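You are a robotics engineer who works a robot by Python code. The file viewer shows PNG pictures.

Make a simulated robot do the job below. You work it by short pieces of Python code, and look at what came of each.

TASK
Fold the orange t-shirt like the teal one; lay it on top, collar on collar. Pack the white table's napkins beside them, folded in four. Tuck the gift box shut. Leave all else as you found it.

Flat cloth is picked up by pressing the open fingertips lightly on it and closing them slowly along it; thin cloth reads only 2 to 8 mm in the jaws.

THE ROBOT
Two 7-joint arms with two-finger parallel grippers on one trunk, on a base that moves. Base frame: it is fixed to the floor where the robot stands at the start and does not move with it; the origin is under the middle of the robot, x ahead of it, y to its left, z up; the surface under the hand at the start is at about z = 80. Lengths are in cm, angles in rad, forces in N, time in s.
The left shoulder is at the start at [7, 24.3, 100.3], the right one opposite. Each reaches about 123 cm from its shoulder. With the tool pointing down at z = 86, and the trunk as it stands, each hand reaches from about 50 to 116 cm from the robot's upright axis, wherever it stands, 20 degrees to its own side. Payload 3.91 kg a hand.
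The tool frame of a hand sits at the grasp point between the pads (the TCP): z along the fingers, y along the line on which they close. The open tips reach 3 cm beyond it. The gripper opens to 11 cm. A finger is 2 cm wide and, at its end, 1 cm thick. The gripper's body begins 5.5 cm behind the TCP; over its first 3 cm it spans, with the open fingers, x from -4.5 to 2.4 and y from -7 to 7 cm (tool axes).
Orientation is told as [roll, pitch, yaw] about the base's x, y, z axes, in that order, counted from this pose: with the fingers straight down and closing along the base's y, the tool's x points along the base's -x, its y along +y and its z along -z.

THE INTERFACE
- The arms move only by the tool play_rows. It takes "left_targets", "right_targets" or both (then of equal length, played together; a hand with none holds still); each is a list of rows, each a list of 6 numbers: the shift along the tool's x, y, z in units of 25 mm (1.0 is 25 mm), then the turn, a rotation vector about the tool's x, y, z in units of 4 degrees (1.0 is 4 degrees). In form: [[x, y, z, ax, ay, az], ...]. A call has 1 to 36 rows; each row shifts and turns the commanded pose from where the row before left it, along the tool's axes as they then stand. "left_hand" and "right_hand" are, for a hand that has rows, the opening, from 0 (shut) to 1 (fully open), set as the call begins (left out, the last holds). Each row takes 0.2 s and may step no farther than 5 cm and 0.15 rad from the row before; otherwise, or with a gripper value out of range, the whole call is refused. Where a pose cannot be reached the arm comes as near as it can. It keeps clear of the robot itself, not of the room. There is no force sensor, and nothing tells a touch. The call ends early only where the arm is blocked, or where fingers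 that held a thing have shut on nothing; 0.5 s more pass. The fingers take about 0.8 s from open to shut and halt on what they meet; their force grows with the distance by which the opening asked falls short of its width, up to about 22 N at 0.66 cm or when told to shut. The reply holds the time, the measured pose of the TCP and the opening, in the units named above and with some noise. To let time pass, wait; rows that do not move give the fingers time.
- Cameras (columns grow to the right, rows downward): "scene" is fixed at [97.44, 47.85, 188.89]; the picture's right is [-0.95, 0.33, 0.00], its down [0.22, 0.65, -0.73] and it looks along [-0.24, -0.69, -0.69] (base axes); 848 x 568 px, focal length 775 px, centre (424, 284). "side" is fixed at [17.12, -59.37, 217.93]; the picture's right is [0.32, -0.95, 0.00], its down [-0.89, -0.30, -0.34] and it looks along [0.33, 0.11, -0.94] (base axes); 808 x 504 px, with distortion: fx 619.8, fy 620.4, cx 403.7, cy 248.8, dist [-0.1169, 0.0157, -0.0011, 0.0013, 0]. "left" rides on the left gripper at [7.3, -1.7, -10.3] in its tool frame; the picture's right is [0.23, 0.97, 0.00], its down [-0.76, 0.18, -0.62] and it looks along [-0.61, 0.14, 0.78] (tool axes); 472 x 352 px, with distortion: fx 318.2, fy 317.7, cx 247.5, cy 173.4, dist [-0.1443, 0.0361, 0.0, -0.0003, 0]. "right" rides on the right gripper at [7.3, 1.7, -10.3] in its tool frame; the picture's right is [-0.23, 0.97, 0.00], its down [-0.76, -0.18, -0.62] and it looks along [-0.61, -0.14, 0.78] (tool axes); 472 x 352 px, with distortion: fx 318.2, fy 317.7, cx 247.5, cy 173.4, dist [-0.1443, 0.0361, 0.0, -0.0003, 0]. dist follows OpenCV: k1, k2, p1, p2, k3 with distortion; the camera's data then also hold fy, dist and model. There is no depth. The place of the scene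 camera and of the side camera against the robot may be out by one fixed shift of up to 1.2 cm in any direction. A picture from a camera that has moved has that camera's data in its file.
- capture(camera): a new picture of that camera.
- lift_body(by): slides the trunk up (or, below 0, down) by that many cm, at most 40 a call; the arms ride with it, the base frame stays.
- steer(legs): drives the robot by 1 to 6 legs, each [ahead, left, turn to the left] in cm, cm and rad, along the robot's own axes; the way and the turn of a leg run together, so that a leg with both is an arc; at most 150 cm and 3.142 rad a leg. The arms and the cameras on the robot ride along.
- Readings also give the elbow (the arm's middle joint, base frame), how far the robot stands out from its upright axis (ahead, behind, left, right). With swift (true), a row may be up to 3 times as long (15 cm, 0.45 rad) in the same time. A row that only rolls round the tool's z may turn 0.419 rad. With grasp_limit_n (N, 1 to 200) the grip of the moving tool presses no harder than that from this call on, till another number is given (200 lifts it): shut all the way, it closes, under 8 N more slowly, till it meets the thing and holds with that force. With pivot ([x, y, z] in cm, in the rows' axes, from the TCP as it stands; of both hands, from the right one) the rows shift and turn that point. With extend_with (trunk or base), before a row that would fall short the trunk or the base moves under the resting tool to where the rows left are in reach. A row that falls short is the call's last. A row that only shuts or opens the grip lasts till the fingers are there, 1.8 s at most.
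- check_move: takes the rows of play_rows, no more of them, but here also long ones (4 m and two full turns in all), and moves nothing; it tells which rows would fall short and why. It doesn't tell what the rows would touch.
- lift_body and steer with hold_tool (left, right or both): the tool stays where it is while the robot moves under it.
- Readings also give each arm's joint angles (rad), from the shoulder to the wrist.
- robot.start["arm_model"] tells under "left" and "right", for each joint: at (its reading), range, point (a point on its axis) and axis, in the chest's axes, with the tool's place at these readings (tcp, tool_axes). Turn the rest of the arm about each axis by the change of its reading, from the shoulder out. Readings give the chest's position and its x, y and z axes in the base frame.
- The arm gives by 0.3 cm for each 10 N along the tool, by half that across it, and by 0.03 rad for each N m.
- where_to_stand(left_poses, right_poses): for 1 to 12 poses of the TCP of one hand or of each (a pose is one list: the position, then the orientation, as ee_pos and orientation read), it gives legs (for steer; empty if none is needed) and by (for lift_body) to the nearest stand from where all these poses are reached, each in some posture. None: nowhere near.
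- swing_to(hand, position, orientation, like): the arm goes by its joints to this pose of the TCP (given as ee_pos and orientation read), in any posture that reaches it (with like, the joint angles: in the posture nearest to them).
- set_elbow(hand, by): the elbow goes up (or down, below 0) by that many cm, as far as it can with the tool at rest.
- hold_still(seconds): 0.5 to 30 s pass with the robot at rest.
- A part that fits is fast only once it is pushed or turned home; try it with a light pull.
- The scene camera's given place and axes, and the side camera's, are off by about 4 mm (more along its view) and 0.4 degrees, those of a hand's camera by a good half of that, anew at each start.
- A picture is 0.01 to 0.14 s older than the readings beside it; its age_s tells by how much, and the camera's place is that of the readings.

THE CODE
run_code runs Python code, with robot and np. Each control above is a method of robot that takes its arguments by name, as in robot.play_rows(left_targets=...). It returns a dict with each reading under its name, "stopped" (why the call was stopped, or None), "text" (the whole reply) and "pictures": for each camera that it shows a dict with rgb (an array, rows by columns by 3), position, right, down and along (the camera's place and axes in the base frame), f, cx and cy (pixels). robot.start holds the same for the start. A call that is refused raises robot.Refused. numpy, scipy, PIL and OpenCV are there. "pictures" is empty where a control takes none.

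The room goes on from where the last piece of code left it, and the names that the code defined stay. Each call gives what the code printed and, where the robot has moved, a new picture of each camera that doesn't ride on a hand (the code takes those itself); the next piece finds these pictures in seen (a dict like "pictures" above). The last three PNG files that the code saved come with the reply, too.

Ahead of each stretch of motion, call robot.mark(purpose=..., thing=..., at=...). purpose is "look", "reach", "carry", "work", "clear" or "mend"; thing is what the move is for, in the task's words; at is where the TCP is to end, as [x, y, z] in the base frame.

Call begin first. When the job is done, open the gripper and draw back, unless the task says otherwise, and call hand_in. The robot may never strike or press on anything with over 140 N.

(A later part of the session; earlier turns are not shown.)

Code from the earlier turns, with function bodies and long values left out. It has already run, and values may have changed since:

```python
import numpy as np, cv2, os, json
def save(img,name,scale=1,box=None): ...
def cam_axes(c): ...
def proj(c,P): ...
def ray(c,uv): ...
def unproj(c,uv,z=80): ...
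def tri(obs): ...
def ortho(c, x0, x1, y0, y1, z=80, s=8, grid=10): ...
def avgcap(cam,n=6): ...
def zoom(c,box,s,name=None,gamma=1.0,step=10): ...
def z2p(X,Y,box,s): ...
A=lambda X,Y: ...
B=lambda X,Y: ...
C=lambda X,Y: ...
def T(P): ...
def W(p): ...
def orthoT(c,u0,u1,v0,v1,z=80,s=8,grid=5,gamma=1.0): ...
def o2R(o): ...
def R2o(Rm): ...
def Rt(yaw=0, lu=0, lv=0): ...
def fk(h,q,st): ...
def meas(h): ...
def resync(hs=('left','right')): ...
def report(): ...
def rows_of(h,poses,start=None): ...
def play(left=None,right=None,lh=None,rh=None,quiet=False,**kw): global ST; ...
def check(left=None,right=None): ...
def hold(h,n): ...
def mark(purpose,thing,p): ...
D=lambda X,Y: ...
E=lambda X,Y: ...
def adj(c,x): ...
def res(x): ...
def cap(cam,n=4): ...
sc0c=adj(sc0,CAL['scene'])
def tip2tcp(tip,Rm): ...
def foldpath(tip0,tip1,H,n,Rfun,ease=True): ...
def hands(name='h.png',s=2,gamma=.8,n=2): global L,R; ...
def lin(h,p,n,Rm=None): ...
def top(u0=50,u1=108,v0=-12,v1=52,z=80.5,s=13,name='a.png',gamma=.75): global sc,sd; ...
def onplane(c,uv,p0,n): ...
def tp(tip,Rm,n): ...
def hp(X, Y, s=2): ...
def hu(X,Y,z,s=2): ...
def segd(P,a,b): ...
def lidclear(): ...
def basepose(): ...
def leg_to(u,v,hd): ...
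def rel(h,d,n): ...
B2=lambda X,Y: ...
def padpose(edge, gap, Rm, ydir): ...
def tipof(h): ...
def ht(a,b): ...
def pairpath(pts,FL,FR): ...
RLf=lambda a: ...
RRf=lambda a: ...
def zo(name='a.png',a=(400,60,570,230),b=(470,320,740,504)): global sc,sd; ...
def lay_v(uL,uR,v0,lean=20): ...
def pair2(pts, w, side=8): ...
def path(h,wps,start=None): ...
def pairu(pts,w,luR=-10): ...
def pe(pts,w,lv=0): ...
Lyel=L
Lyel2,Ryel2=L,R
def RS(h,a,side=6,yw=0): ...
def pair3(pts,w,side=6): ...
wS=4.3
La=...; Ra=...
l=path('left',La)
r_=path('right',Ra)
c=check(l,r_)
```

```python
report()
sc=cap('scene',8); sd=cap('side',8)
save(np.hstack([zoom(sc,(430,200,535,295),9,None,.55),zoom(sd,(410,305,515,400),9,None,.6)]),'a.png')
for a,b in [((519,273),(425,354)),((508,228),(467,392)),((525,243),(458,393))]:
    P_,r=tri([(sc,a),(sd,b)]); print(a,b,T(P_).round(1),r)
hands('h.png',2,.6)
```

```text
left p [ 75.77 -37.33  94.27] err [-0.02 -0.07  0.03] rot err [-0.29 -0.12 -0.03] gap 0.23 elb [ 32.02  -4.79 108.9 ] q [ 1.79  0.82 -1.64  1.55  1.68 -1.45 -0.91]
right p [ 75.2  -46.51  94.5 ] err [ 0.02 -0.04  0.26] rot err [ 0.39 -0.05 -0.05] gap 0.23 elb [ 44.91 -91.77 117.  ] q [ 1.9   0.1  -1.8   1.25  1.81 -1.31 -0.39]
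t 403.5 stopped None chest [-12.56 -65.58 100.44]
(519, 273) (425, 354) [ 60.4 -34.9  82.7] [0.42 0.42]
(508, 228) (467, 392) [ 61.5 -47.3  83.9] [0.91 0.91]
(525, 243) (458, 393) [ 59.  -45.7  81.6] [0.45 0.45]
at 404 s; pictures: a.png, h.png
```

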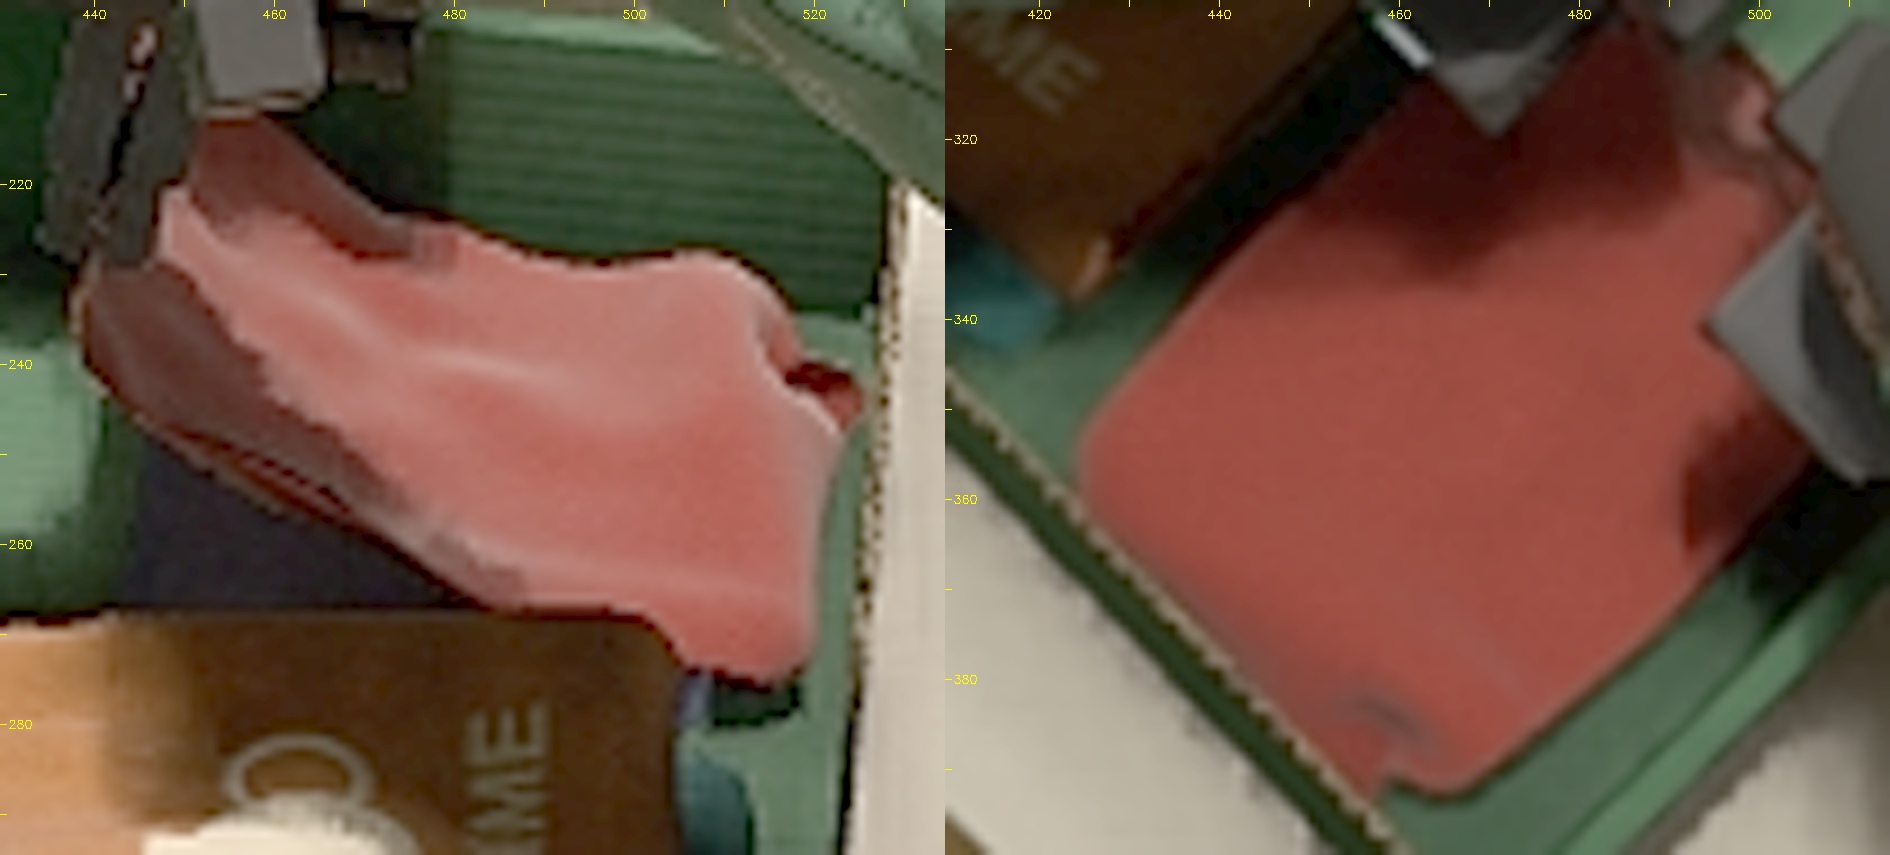

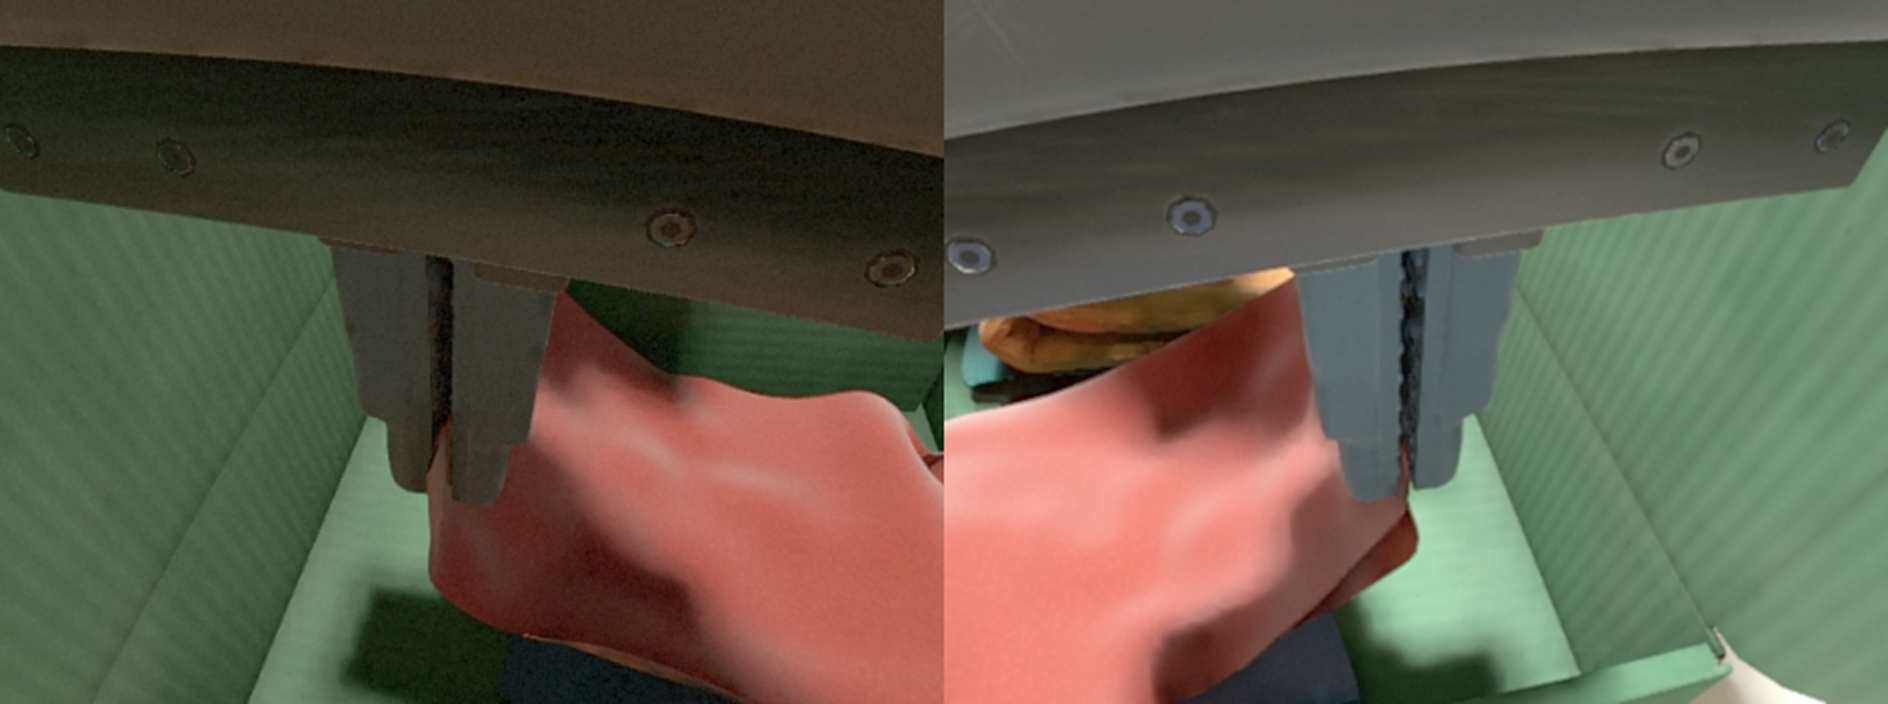

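```python
La,Ra=pair3([((78,-42.0,93.3),-3.8,-19,3),((80,-42.1,93.3),-3.8,-27,3),((79.6,-42.1,91.5),-3.8,-27,2)],wS)
l=path('left',La); r_=path('right',Ra)
c=check(l,r_); print(c)
if 'every row' in c:
    mark('work','red napkin',(78.2,-42.1,94.2))
    play(l,r_)
    lidclear()
    sc=cap('scene',6); sd=cap('side',6)
    save(np.hstack([zoom(sc,(420,200,535,295),9,None,.55),zoom(sd,(410,305,515,400),9,None,.6)]),'a.png')
    hands('h.png',2,.6)
```

```text
every row is in reach
left p [ 78.49 -37.52  94.23] err [-0.07 -0.11  0.07] rot err [-0.19 -0.24 -0.22] gap 0.23 elb [ 30.61  -3.12 107.7 ] q [ 1.77  0.86 -1.63  1.63  1.46 -1.21 -0.86]
right p [ 77.95 -46.66  94.46] err [ 0.   -0.05  0.3 ] rot err [-0.02 -0.14  0.03] gap 0.23 elb [ 43.96 -91.86 119.5 ] q [ 1.95  0.1  -1.9   1.33  1.57 -1.14 -0.26]
t 405.6 stopped None chest [-12.63 -65.55 100.4 ]
left wrist [ 70.   -34.88 111.02] forearm axis to lid 16.4
right wrist [ 69.21 -48.07 111.27] forearm axis to lid 16.4
at 406 s; pictures: scene, side, a.png, h.png
```

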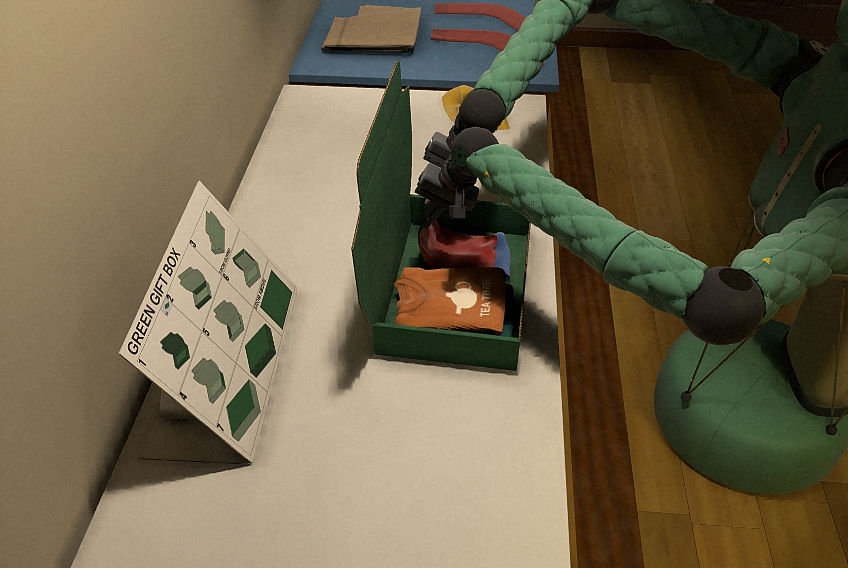

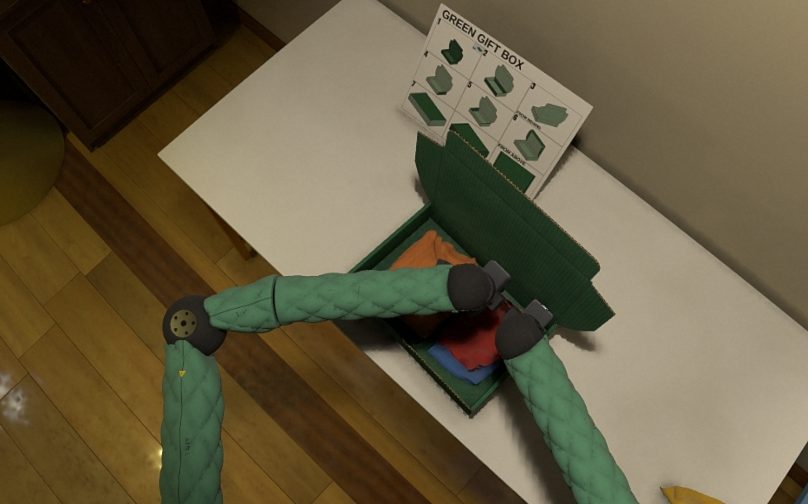

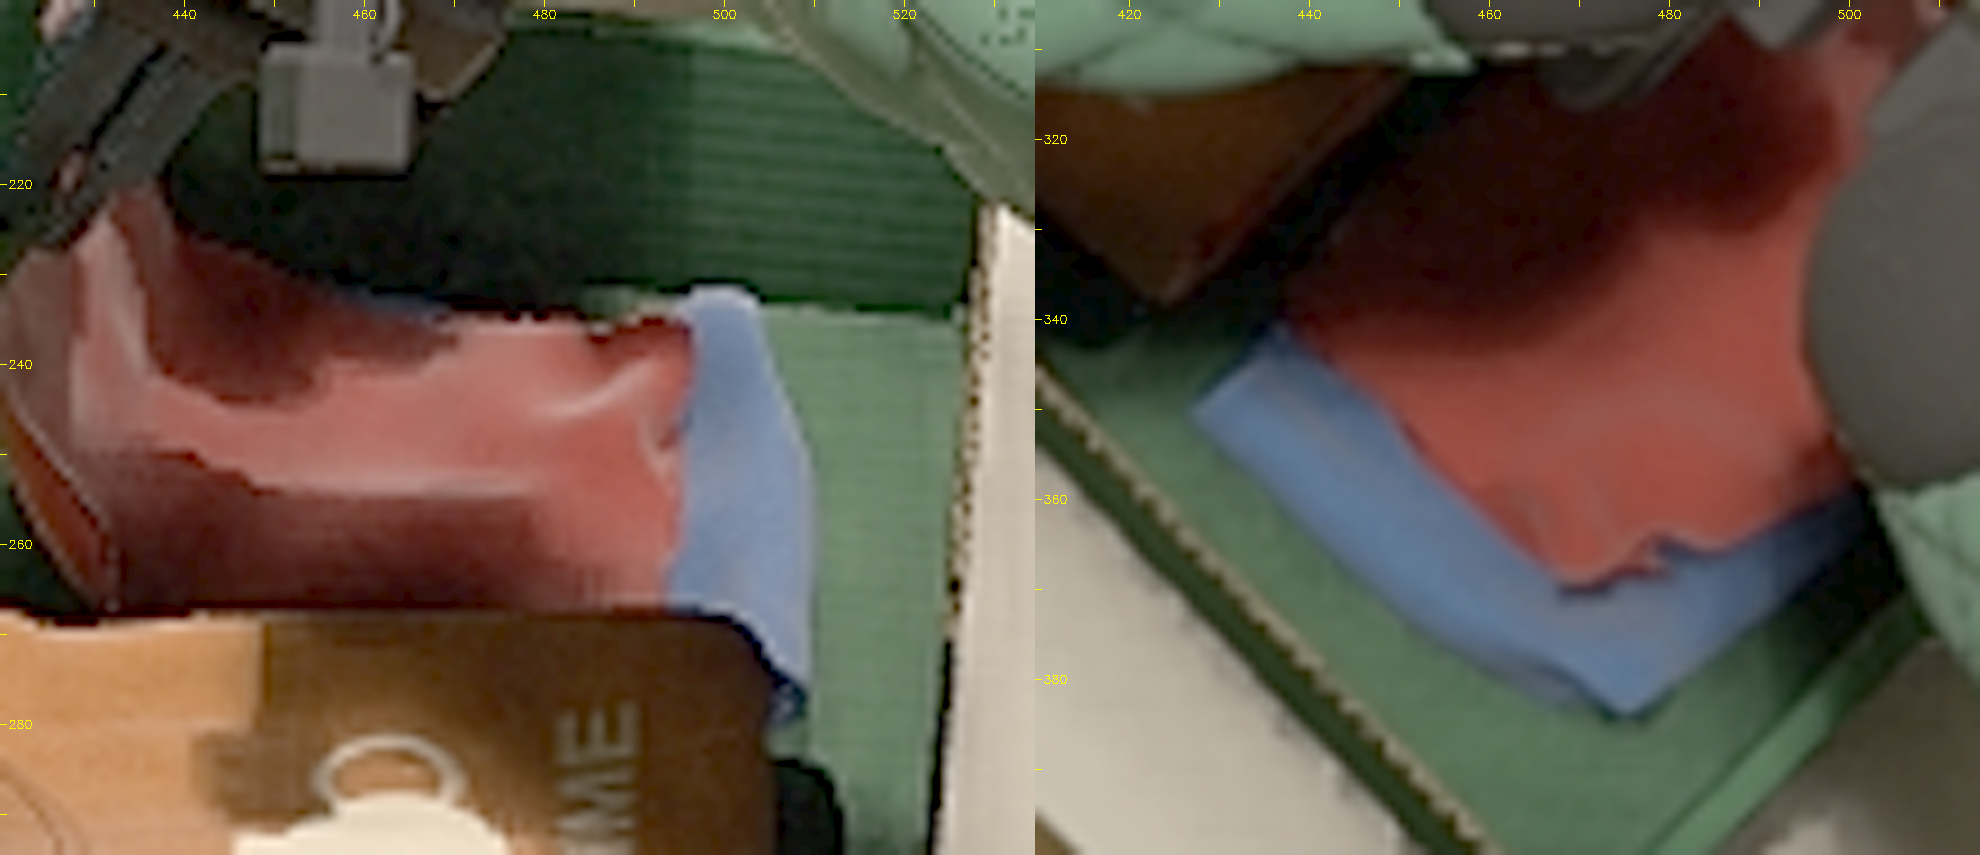

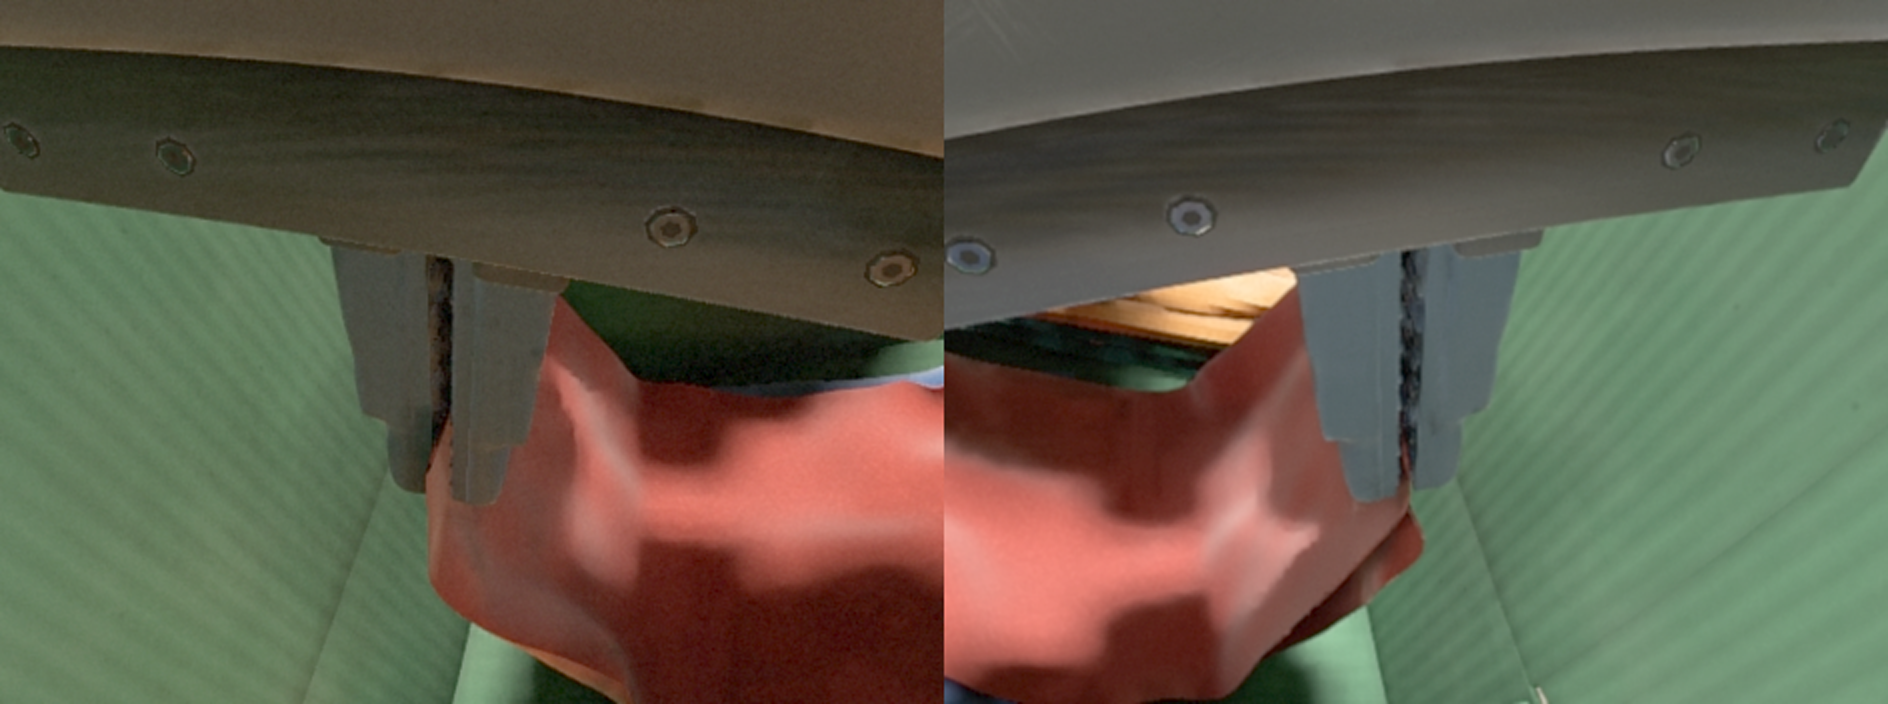

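```python
print('end',[T(unproj(sc,p,82)).round(1) for p in [(496,236),(495,250),(493,265)]],[T(unproj(sd,p,82)).round(1) for p in [(438,338),(452,354),(468,369),(485,365)]])
print('kink',ht((640,385),(1225,697)),ht((635,690),(1190,385)))
La,Ra=pair3([((76,-41.9,91.3),-3.8,-25,3),((72.3,-41.7,89.3),-3.8,-23,3),((69.9,-41.5,86.3),-3.8,-21,3),((69.0,-41.5,84),-3.8,-20,3)],wS)
l=path('left',La); r_=path('right',Ra)
c=check(l,r_); print(c)
if 'every row' in c:
    mark('work','red napkin',(68,-41.5,86.8))
    play(l,r_)
    sc=cap('scene',6); sd=cap('side',6)
    save(np.hstack([zoom(sc,(420,200,535,295),9,None,.55),zoom(sd,(410,305,515,400),9,None,.6)]),'a.png')
    hands('h.png',2,.6)
```

```text
end [array([ 64.8, -47. ,  82. ]), array([ 64.9, -42.3,  82. ]), array([ 65.3, -37.5,  82. ])] [array([ 65.5, -34.6,  82. ]), array([ 64.9, -39.3,  82. ]), array([ 64.8, -44. ,  82. ]), array([ 68. , -46.2,  82. ])]
kink (array([ 77.3 , -48.57,  82.27]), array([0.26, 0.26])) (array([ 77.61, -35.74,  82.49]), array([0.01, 0.01]))
every row is in reach
left p [ 68.26 -36.97  86.85] err [-0.03 -0.14  0.05] rot err [-0.42 -0.37  0.09] gap 0.23 elb [ 25.93   1.26 105.5 ] q [ 1.74  0.98 -1.69  1.86  1.47 -1.24 -0.74]
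right p [ 67.68 -46.1   87.07] err [ 0.   -0.06  0.27] rot err [-0.03 -0.18  0.01] gap 0.23 elb [ 44.36 -93.98 118.  ] q [ 1.93  0.13 -1.92  1.56  1.58 -1.14 -0.08]
t 408.5 stopped None chest [-12.7  -65.57 100.17]
at 409 s; pictures: scene, side, a.png, h.png
```

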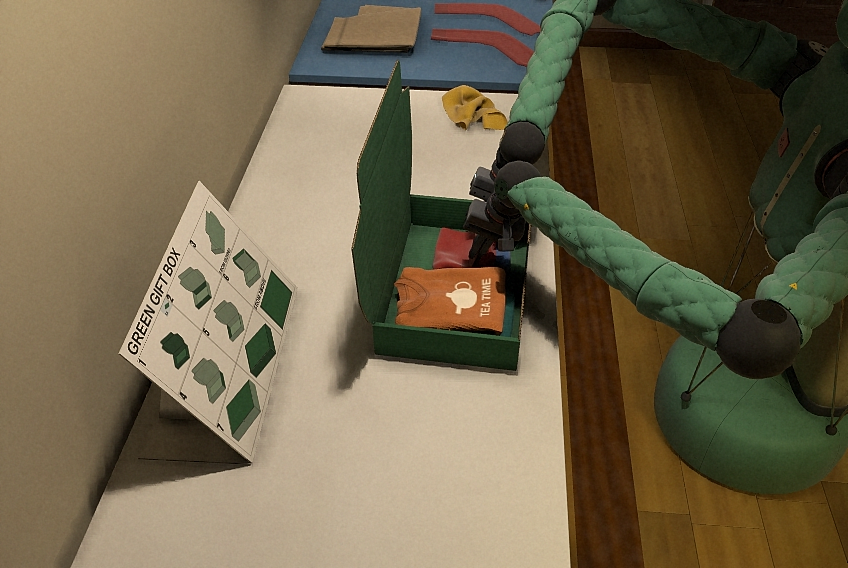

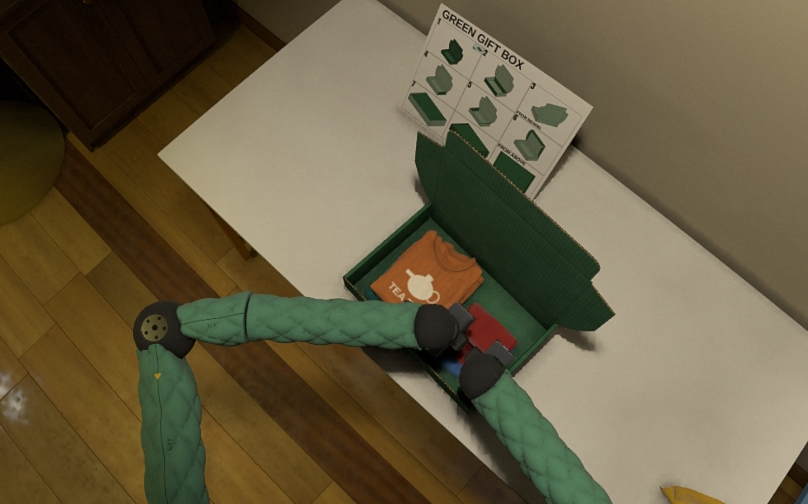

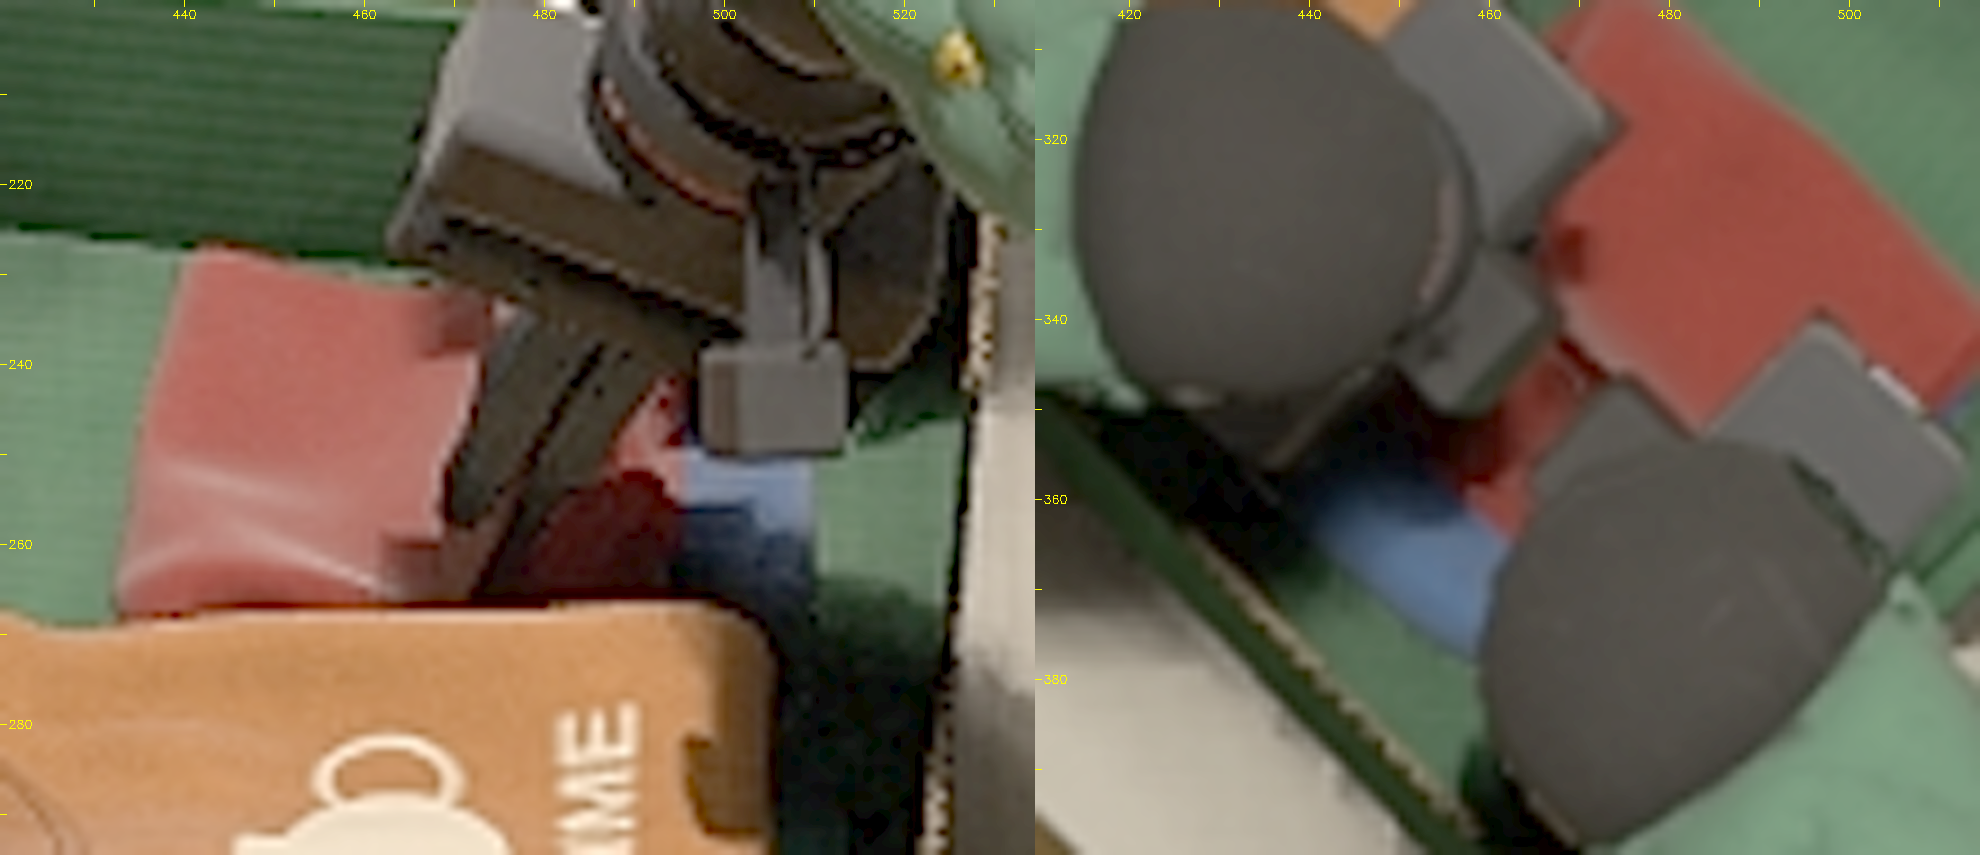

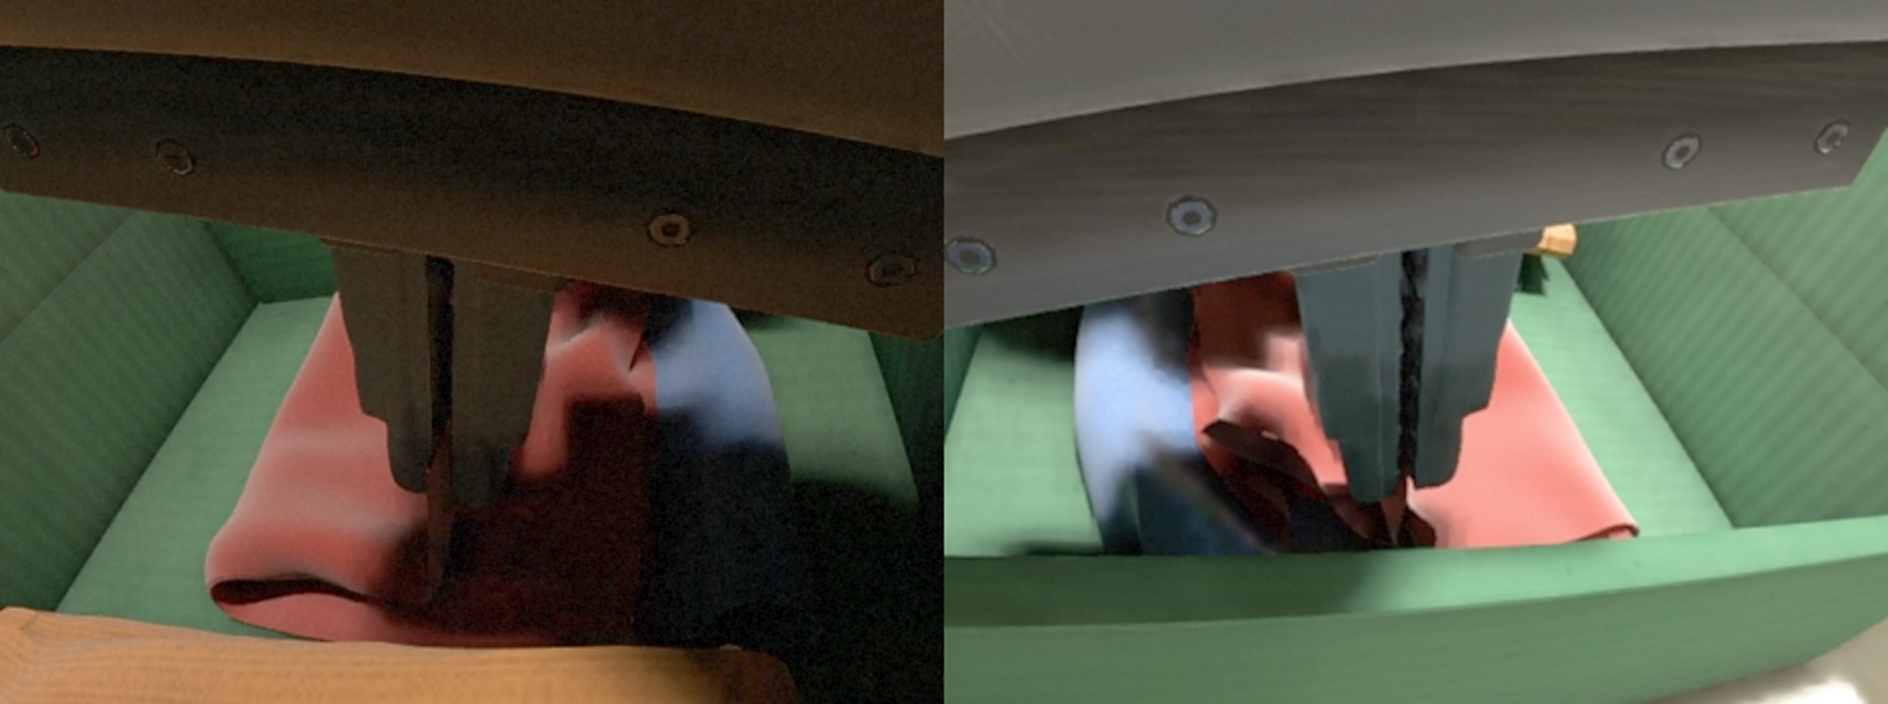

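```python
La,Ra=pair3([((68.8,-41.5,83.4),-3.8,-16,2),((66.3,-41.3,83.0),-3.8,-9,3),((63.8,-41.2,83.0),-3.8,-4,3),((63.6,-41.2,86),-3.8,-2,2),((64,-42,95),-3.8,0,4)],wS)
l=path('left',La); r_=path('right',Ra)
c=check(l,r_); print(c)
if 'every row' in c:
    mark('clear','red napkin',(64,-42,98))
    play(l,r_,lh=1.5,rh=1.5,grasp_limit_n=200)
    sc=cap('scene',6); sd=cap('side',6)
    save(np.hstack([zoom(sc,(420,200,535,295),9,None,.55),zoom(sd,(420,295,525,390),9,None,.6)]),'a.png')
    hands('h.png',2,.6)
```

```text
every row is in reach
left p [ 64.28 -37.48  98.  ] err [-0.02 -0.09  0.02] rot err [ 0.07 -0.4  -0.36] gap 1.52 elb [ 27.79  -1.2  110.4 ] q [ 1.86  0.91 -1.63  1.76  1.83 -1.62 -0.79]
right p [ 63.68 -46.63  98.28] err [-0.01 -0.03  0.3 ] rot err [-0.11 -0.11  0.01] gap 1.55 elb [ 43.54 -95.33 119.9 ] q [ 1.95  0.16 -1.75  1.46  1.97 -1.4  -0.25]
t 411.9 stopped None chest [-12.73 -65.61 100.34]
at 412 s; pictures: scene, side, a.png, h.png
```

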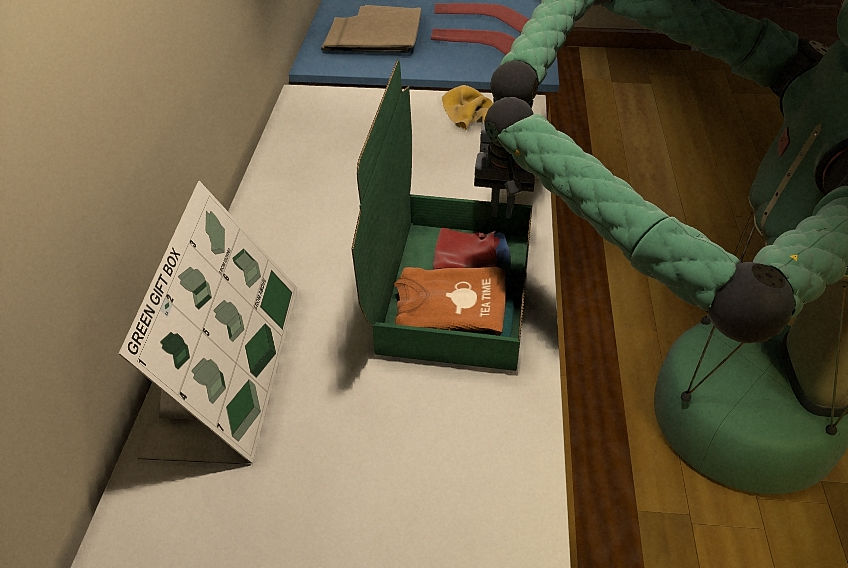

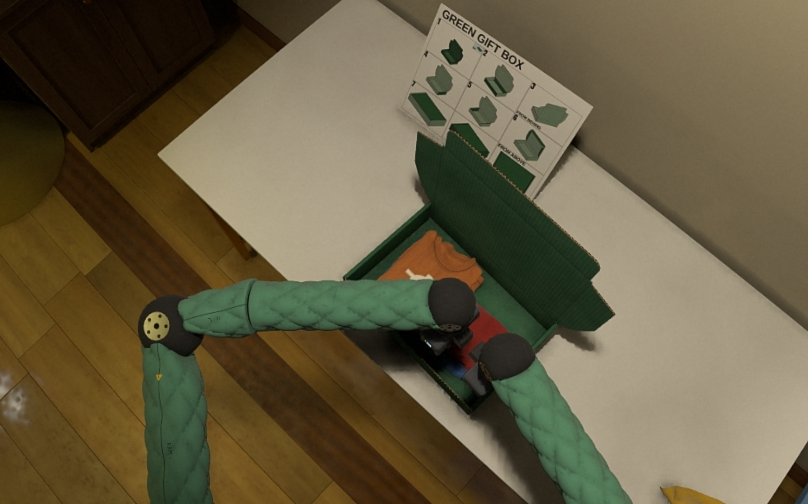

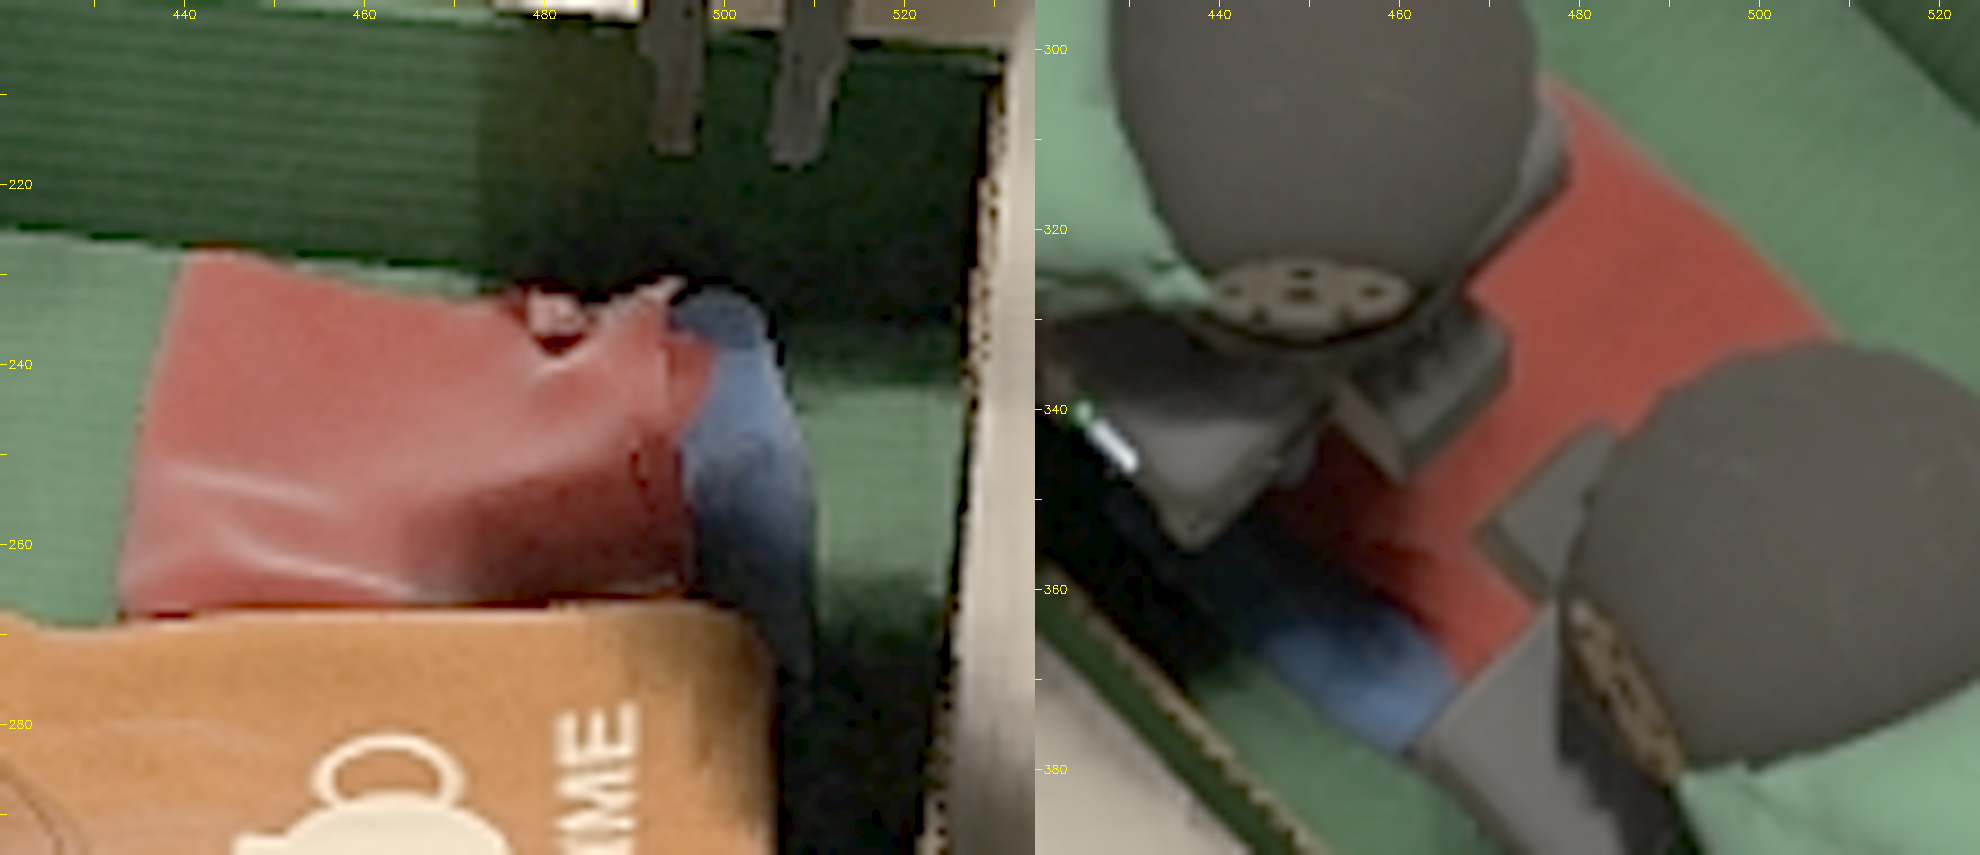

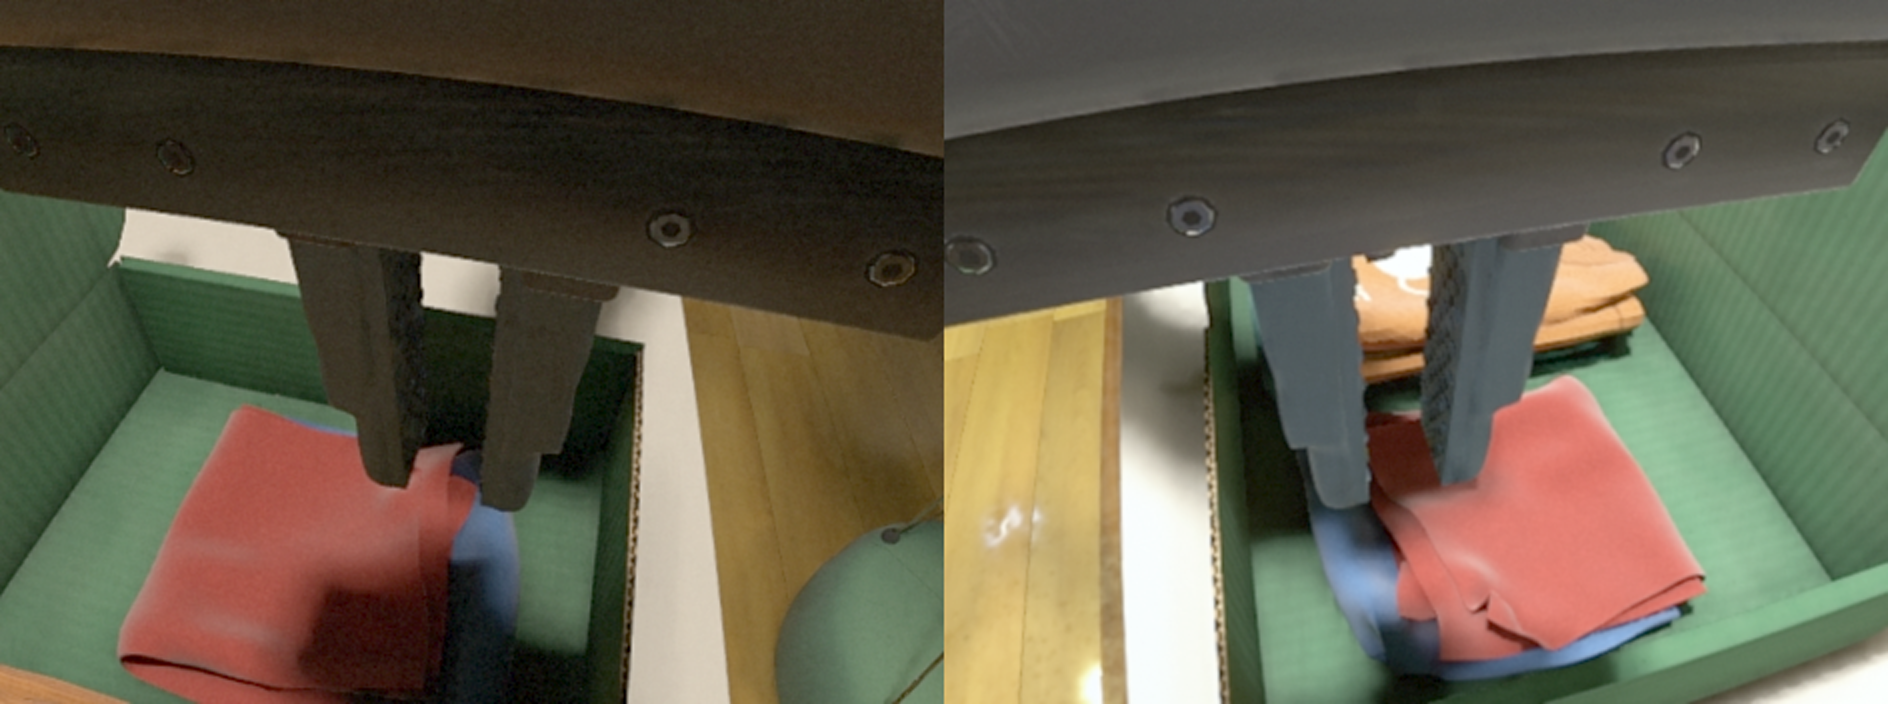

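```python
report()
sc=cap('scene',3); sd=cap('side',3)
save(sc['rgb'],'scene.png') if False else None
```

```text
left p [ 64.28 -37.48  98.  ] err [-0.02 -0.09  0.02] rot err [ 0.07 -0.4  -0.36] gap 1.52 elb [ 27.79  -1.2  110.4 ] q [ 1.86  0.91 -1.63  1.76  1.83 -1.62 -0.79]
right p [ 63.68 -46.63  98.28] err [-0.01 -0.03  0.3 ] rot err [-0.11 -0.11  0.01] gap 1.55 elb [ 43.54 -95.33 119.9 ] q [ 1.95  0.16 -1.75  1.46  1.97 -1.4  -0.25]
t 411.9 stopped None chest [-12.73 -65.61 100.34]
at 412 s; pictures: none, as the robot has not moved
```

```python
save(sc['rgb'],'scene.png',1.5)
pp=proj(sc,W(np.array([70,-99,82.])));print(pp)
x,y=int(pp[0]),int(pp[1])
zoom(sc,(x-60,y-45,x+60,y+45),9,'a.png',.8)
ims=[c['rgb'][::-1,::-1] for c in (Lyel,Lyel2,Ryel2)]
save(np.hstack(ims),'b.png',1.4)
for c in (Lyel,Lyel2,Ryel2): print(T(c['position']))
```

```text
[479.75 109.95]
[ 56.59 -60.26 121.83]
[ 45.89 -81.49 107.45]
[ 66.39 -78.26 107.37]
at 412 s; pictures: scene.png, a.png, b.png
```

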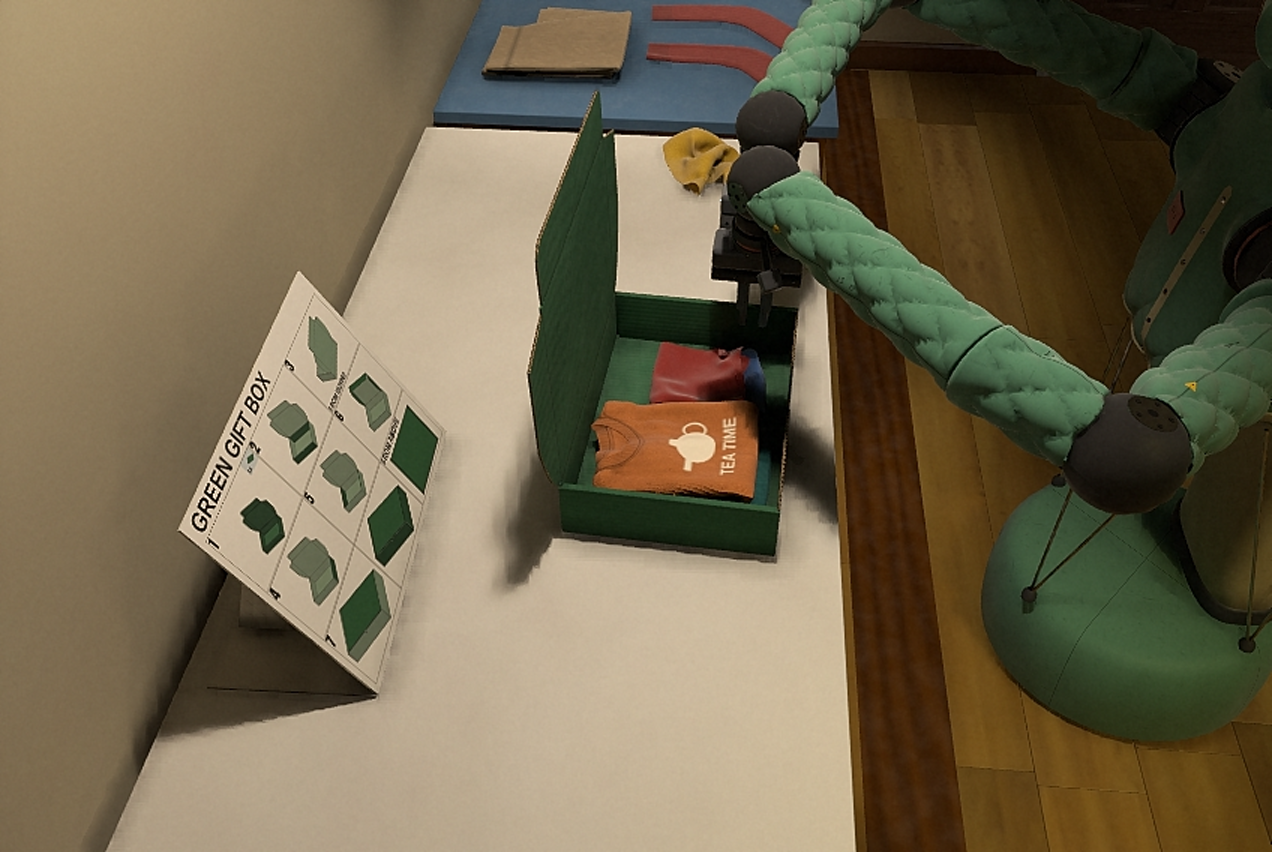

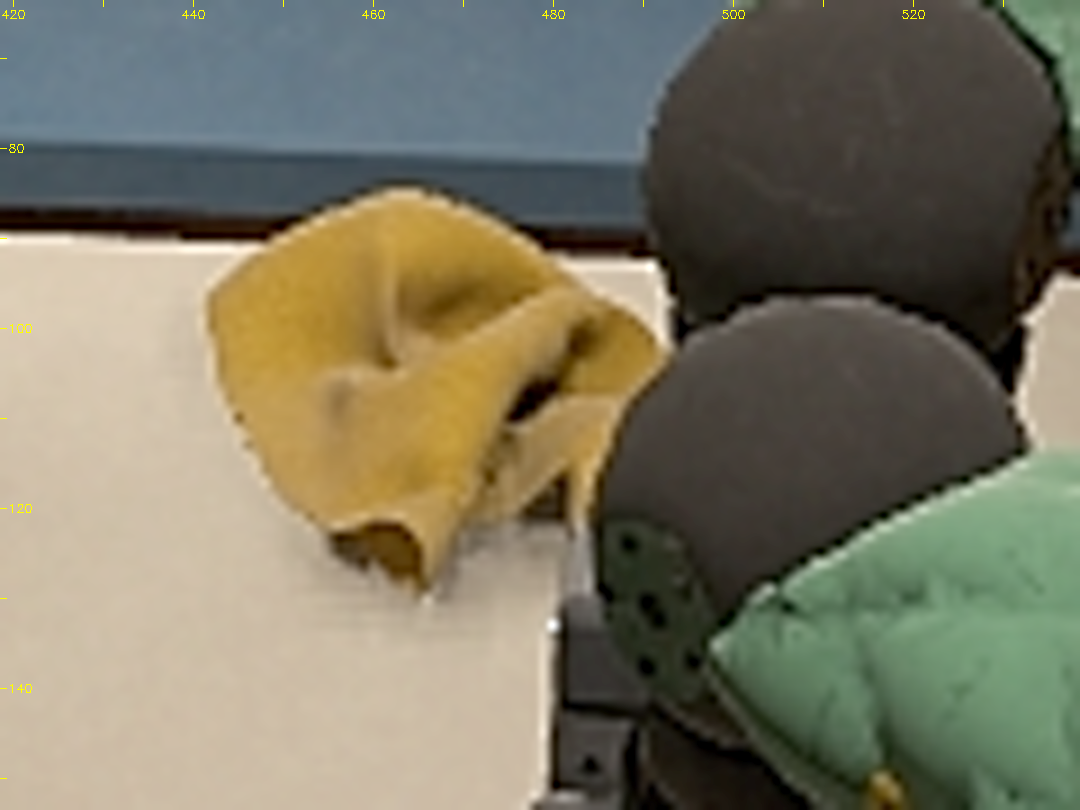

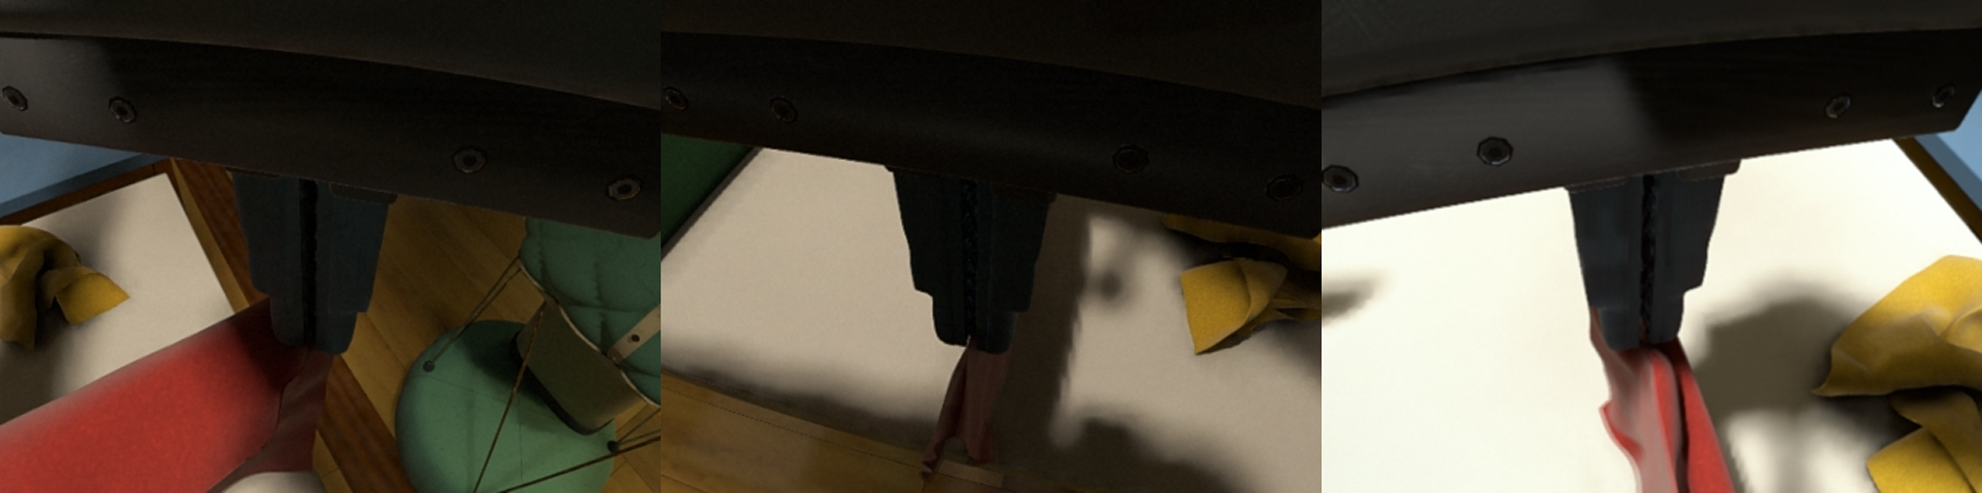

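```python
def crop(c,box,s,gamma=.7):
    im=c['rgb'][::-1,::-1][box[1]:box[3],box[0]:box[2]]
    im=cv2.resize(im,None,fx=s,fy=s,interpolation=cv2.INTER_CUBIC)
    return (255*(im/255.)**gamma).astype(np.uint8)
i1=crop(Lyel,(0,140,120,290),5,.6); i2=crop(Lyel2,(352,130,472,280),5,.6); i3=crop(Ryel2,(337,172,472,352),750/180,.8)
save(np.hstack([i1,i2,i3[:750]]),'a.png')
zoom(sc0c,(430,70,530,145),10,'b.png',.8)
```

```text
at 412 s; pictures: a.png, b.png
```

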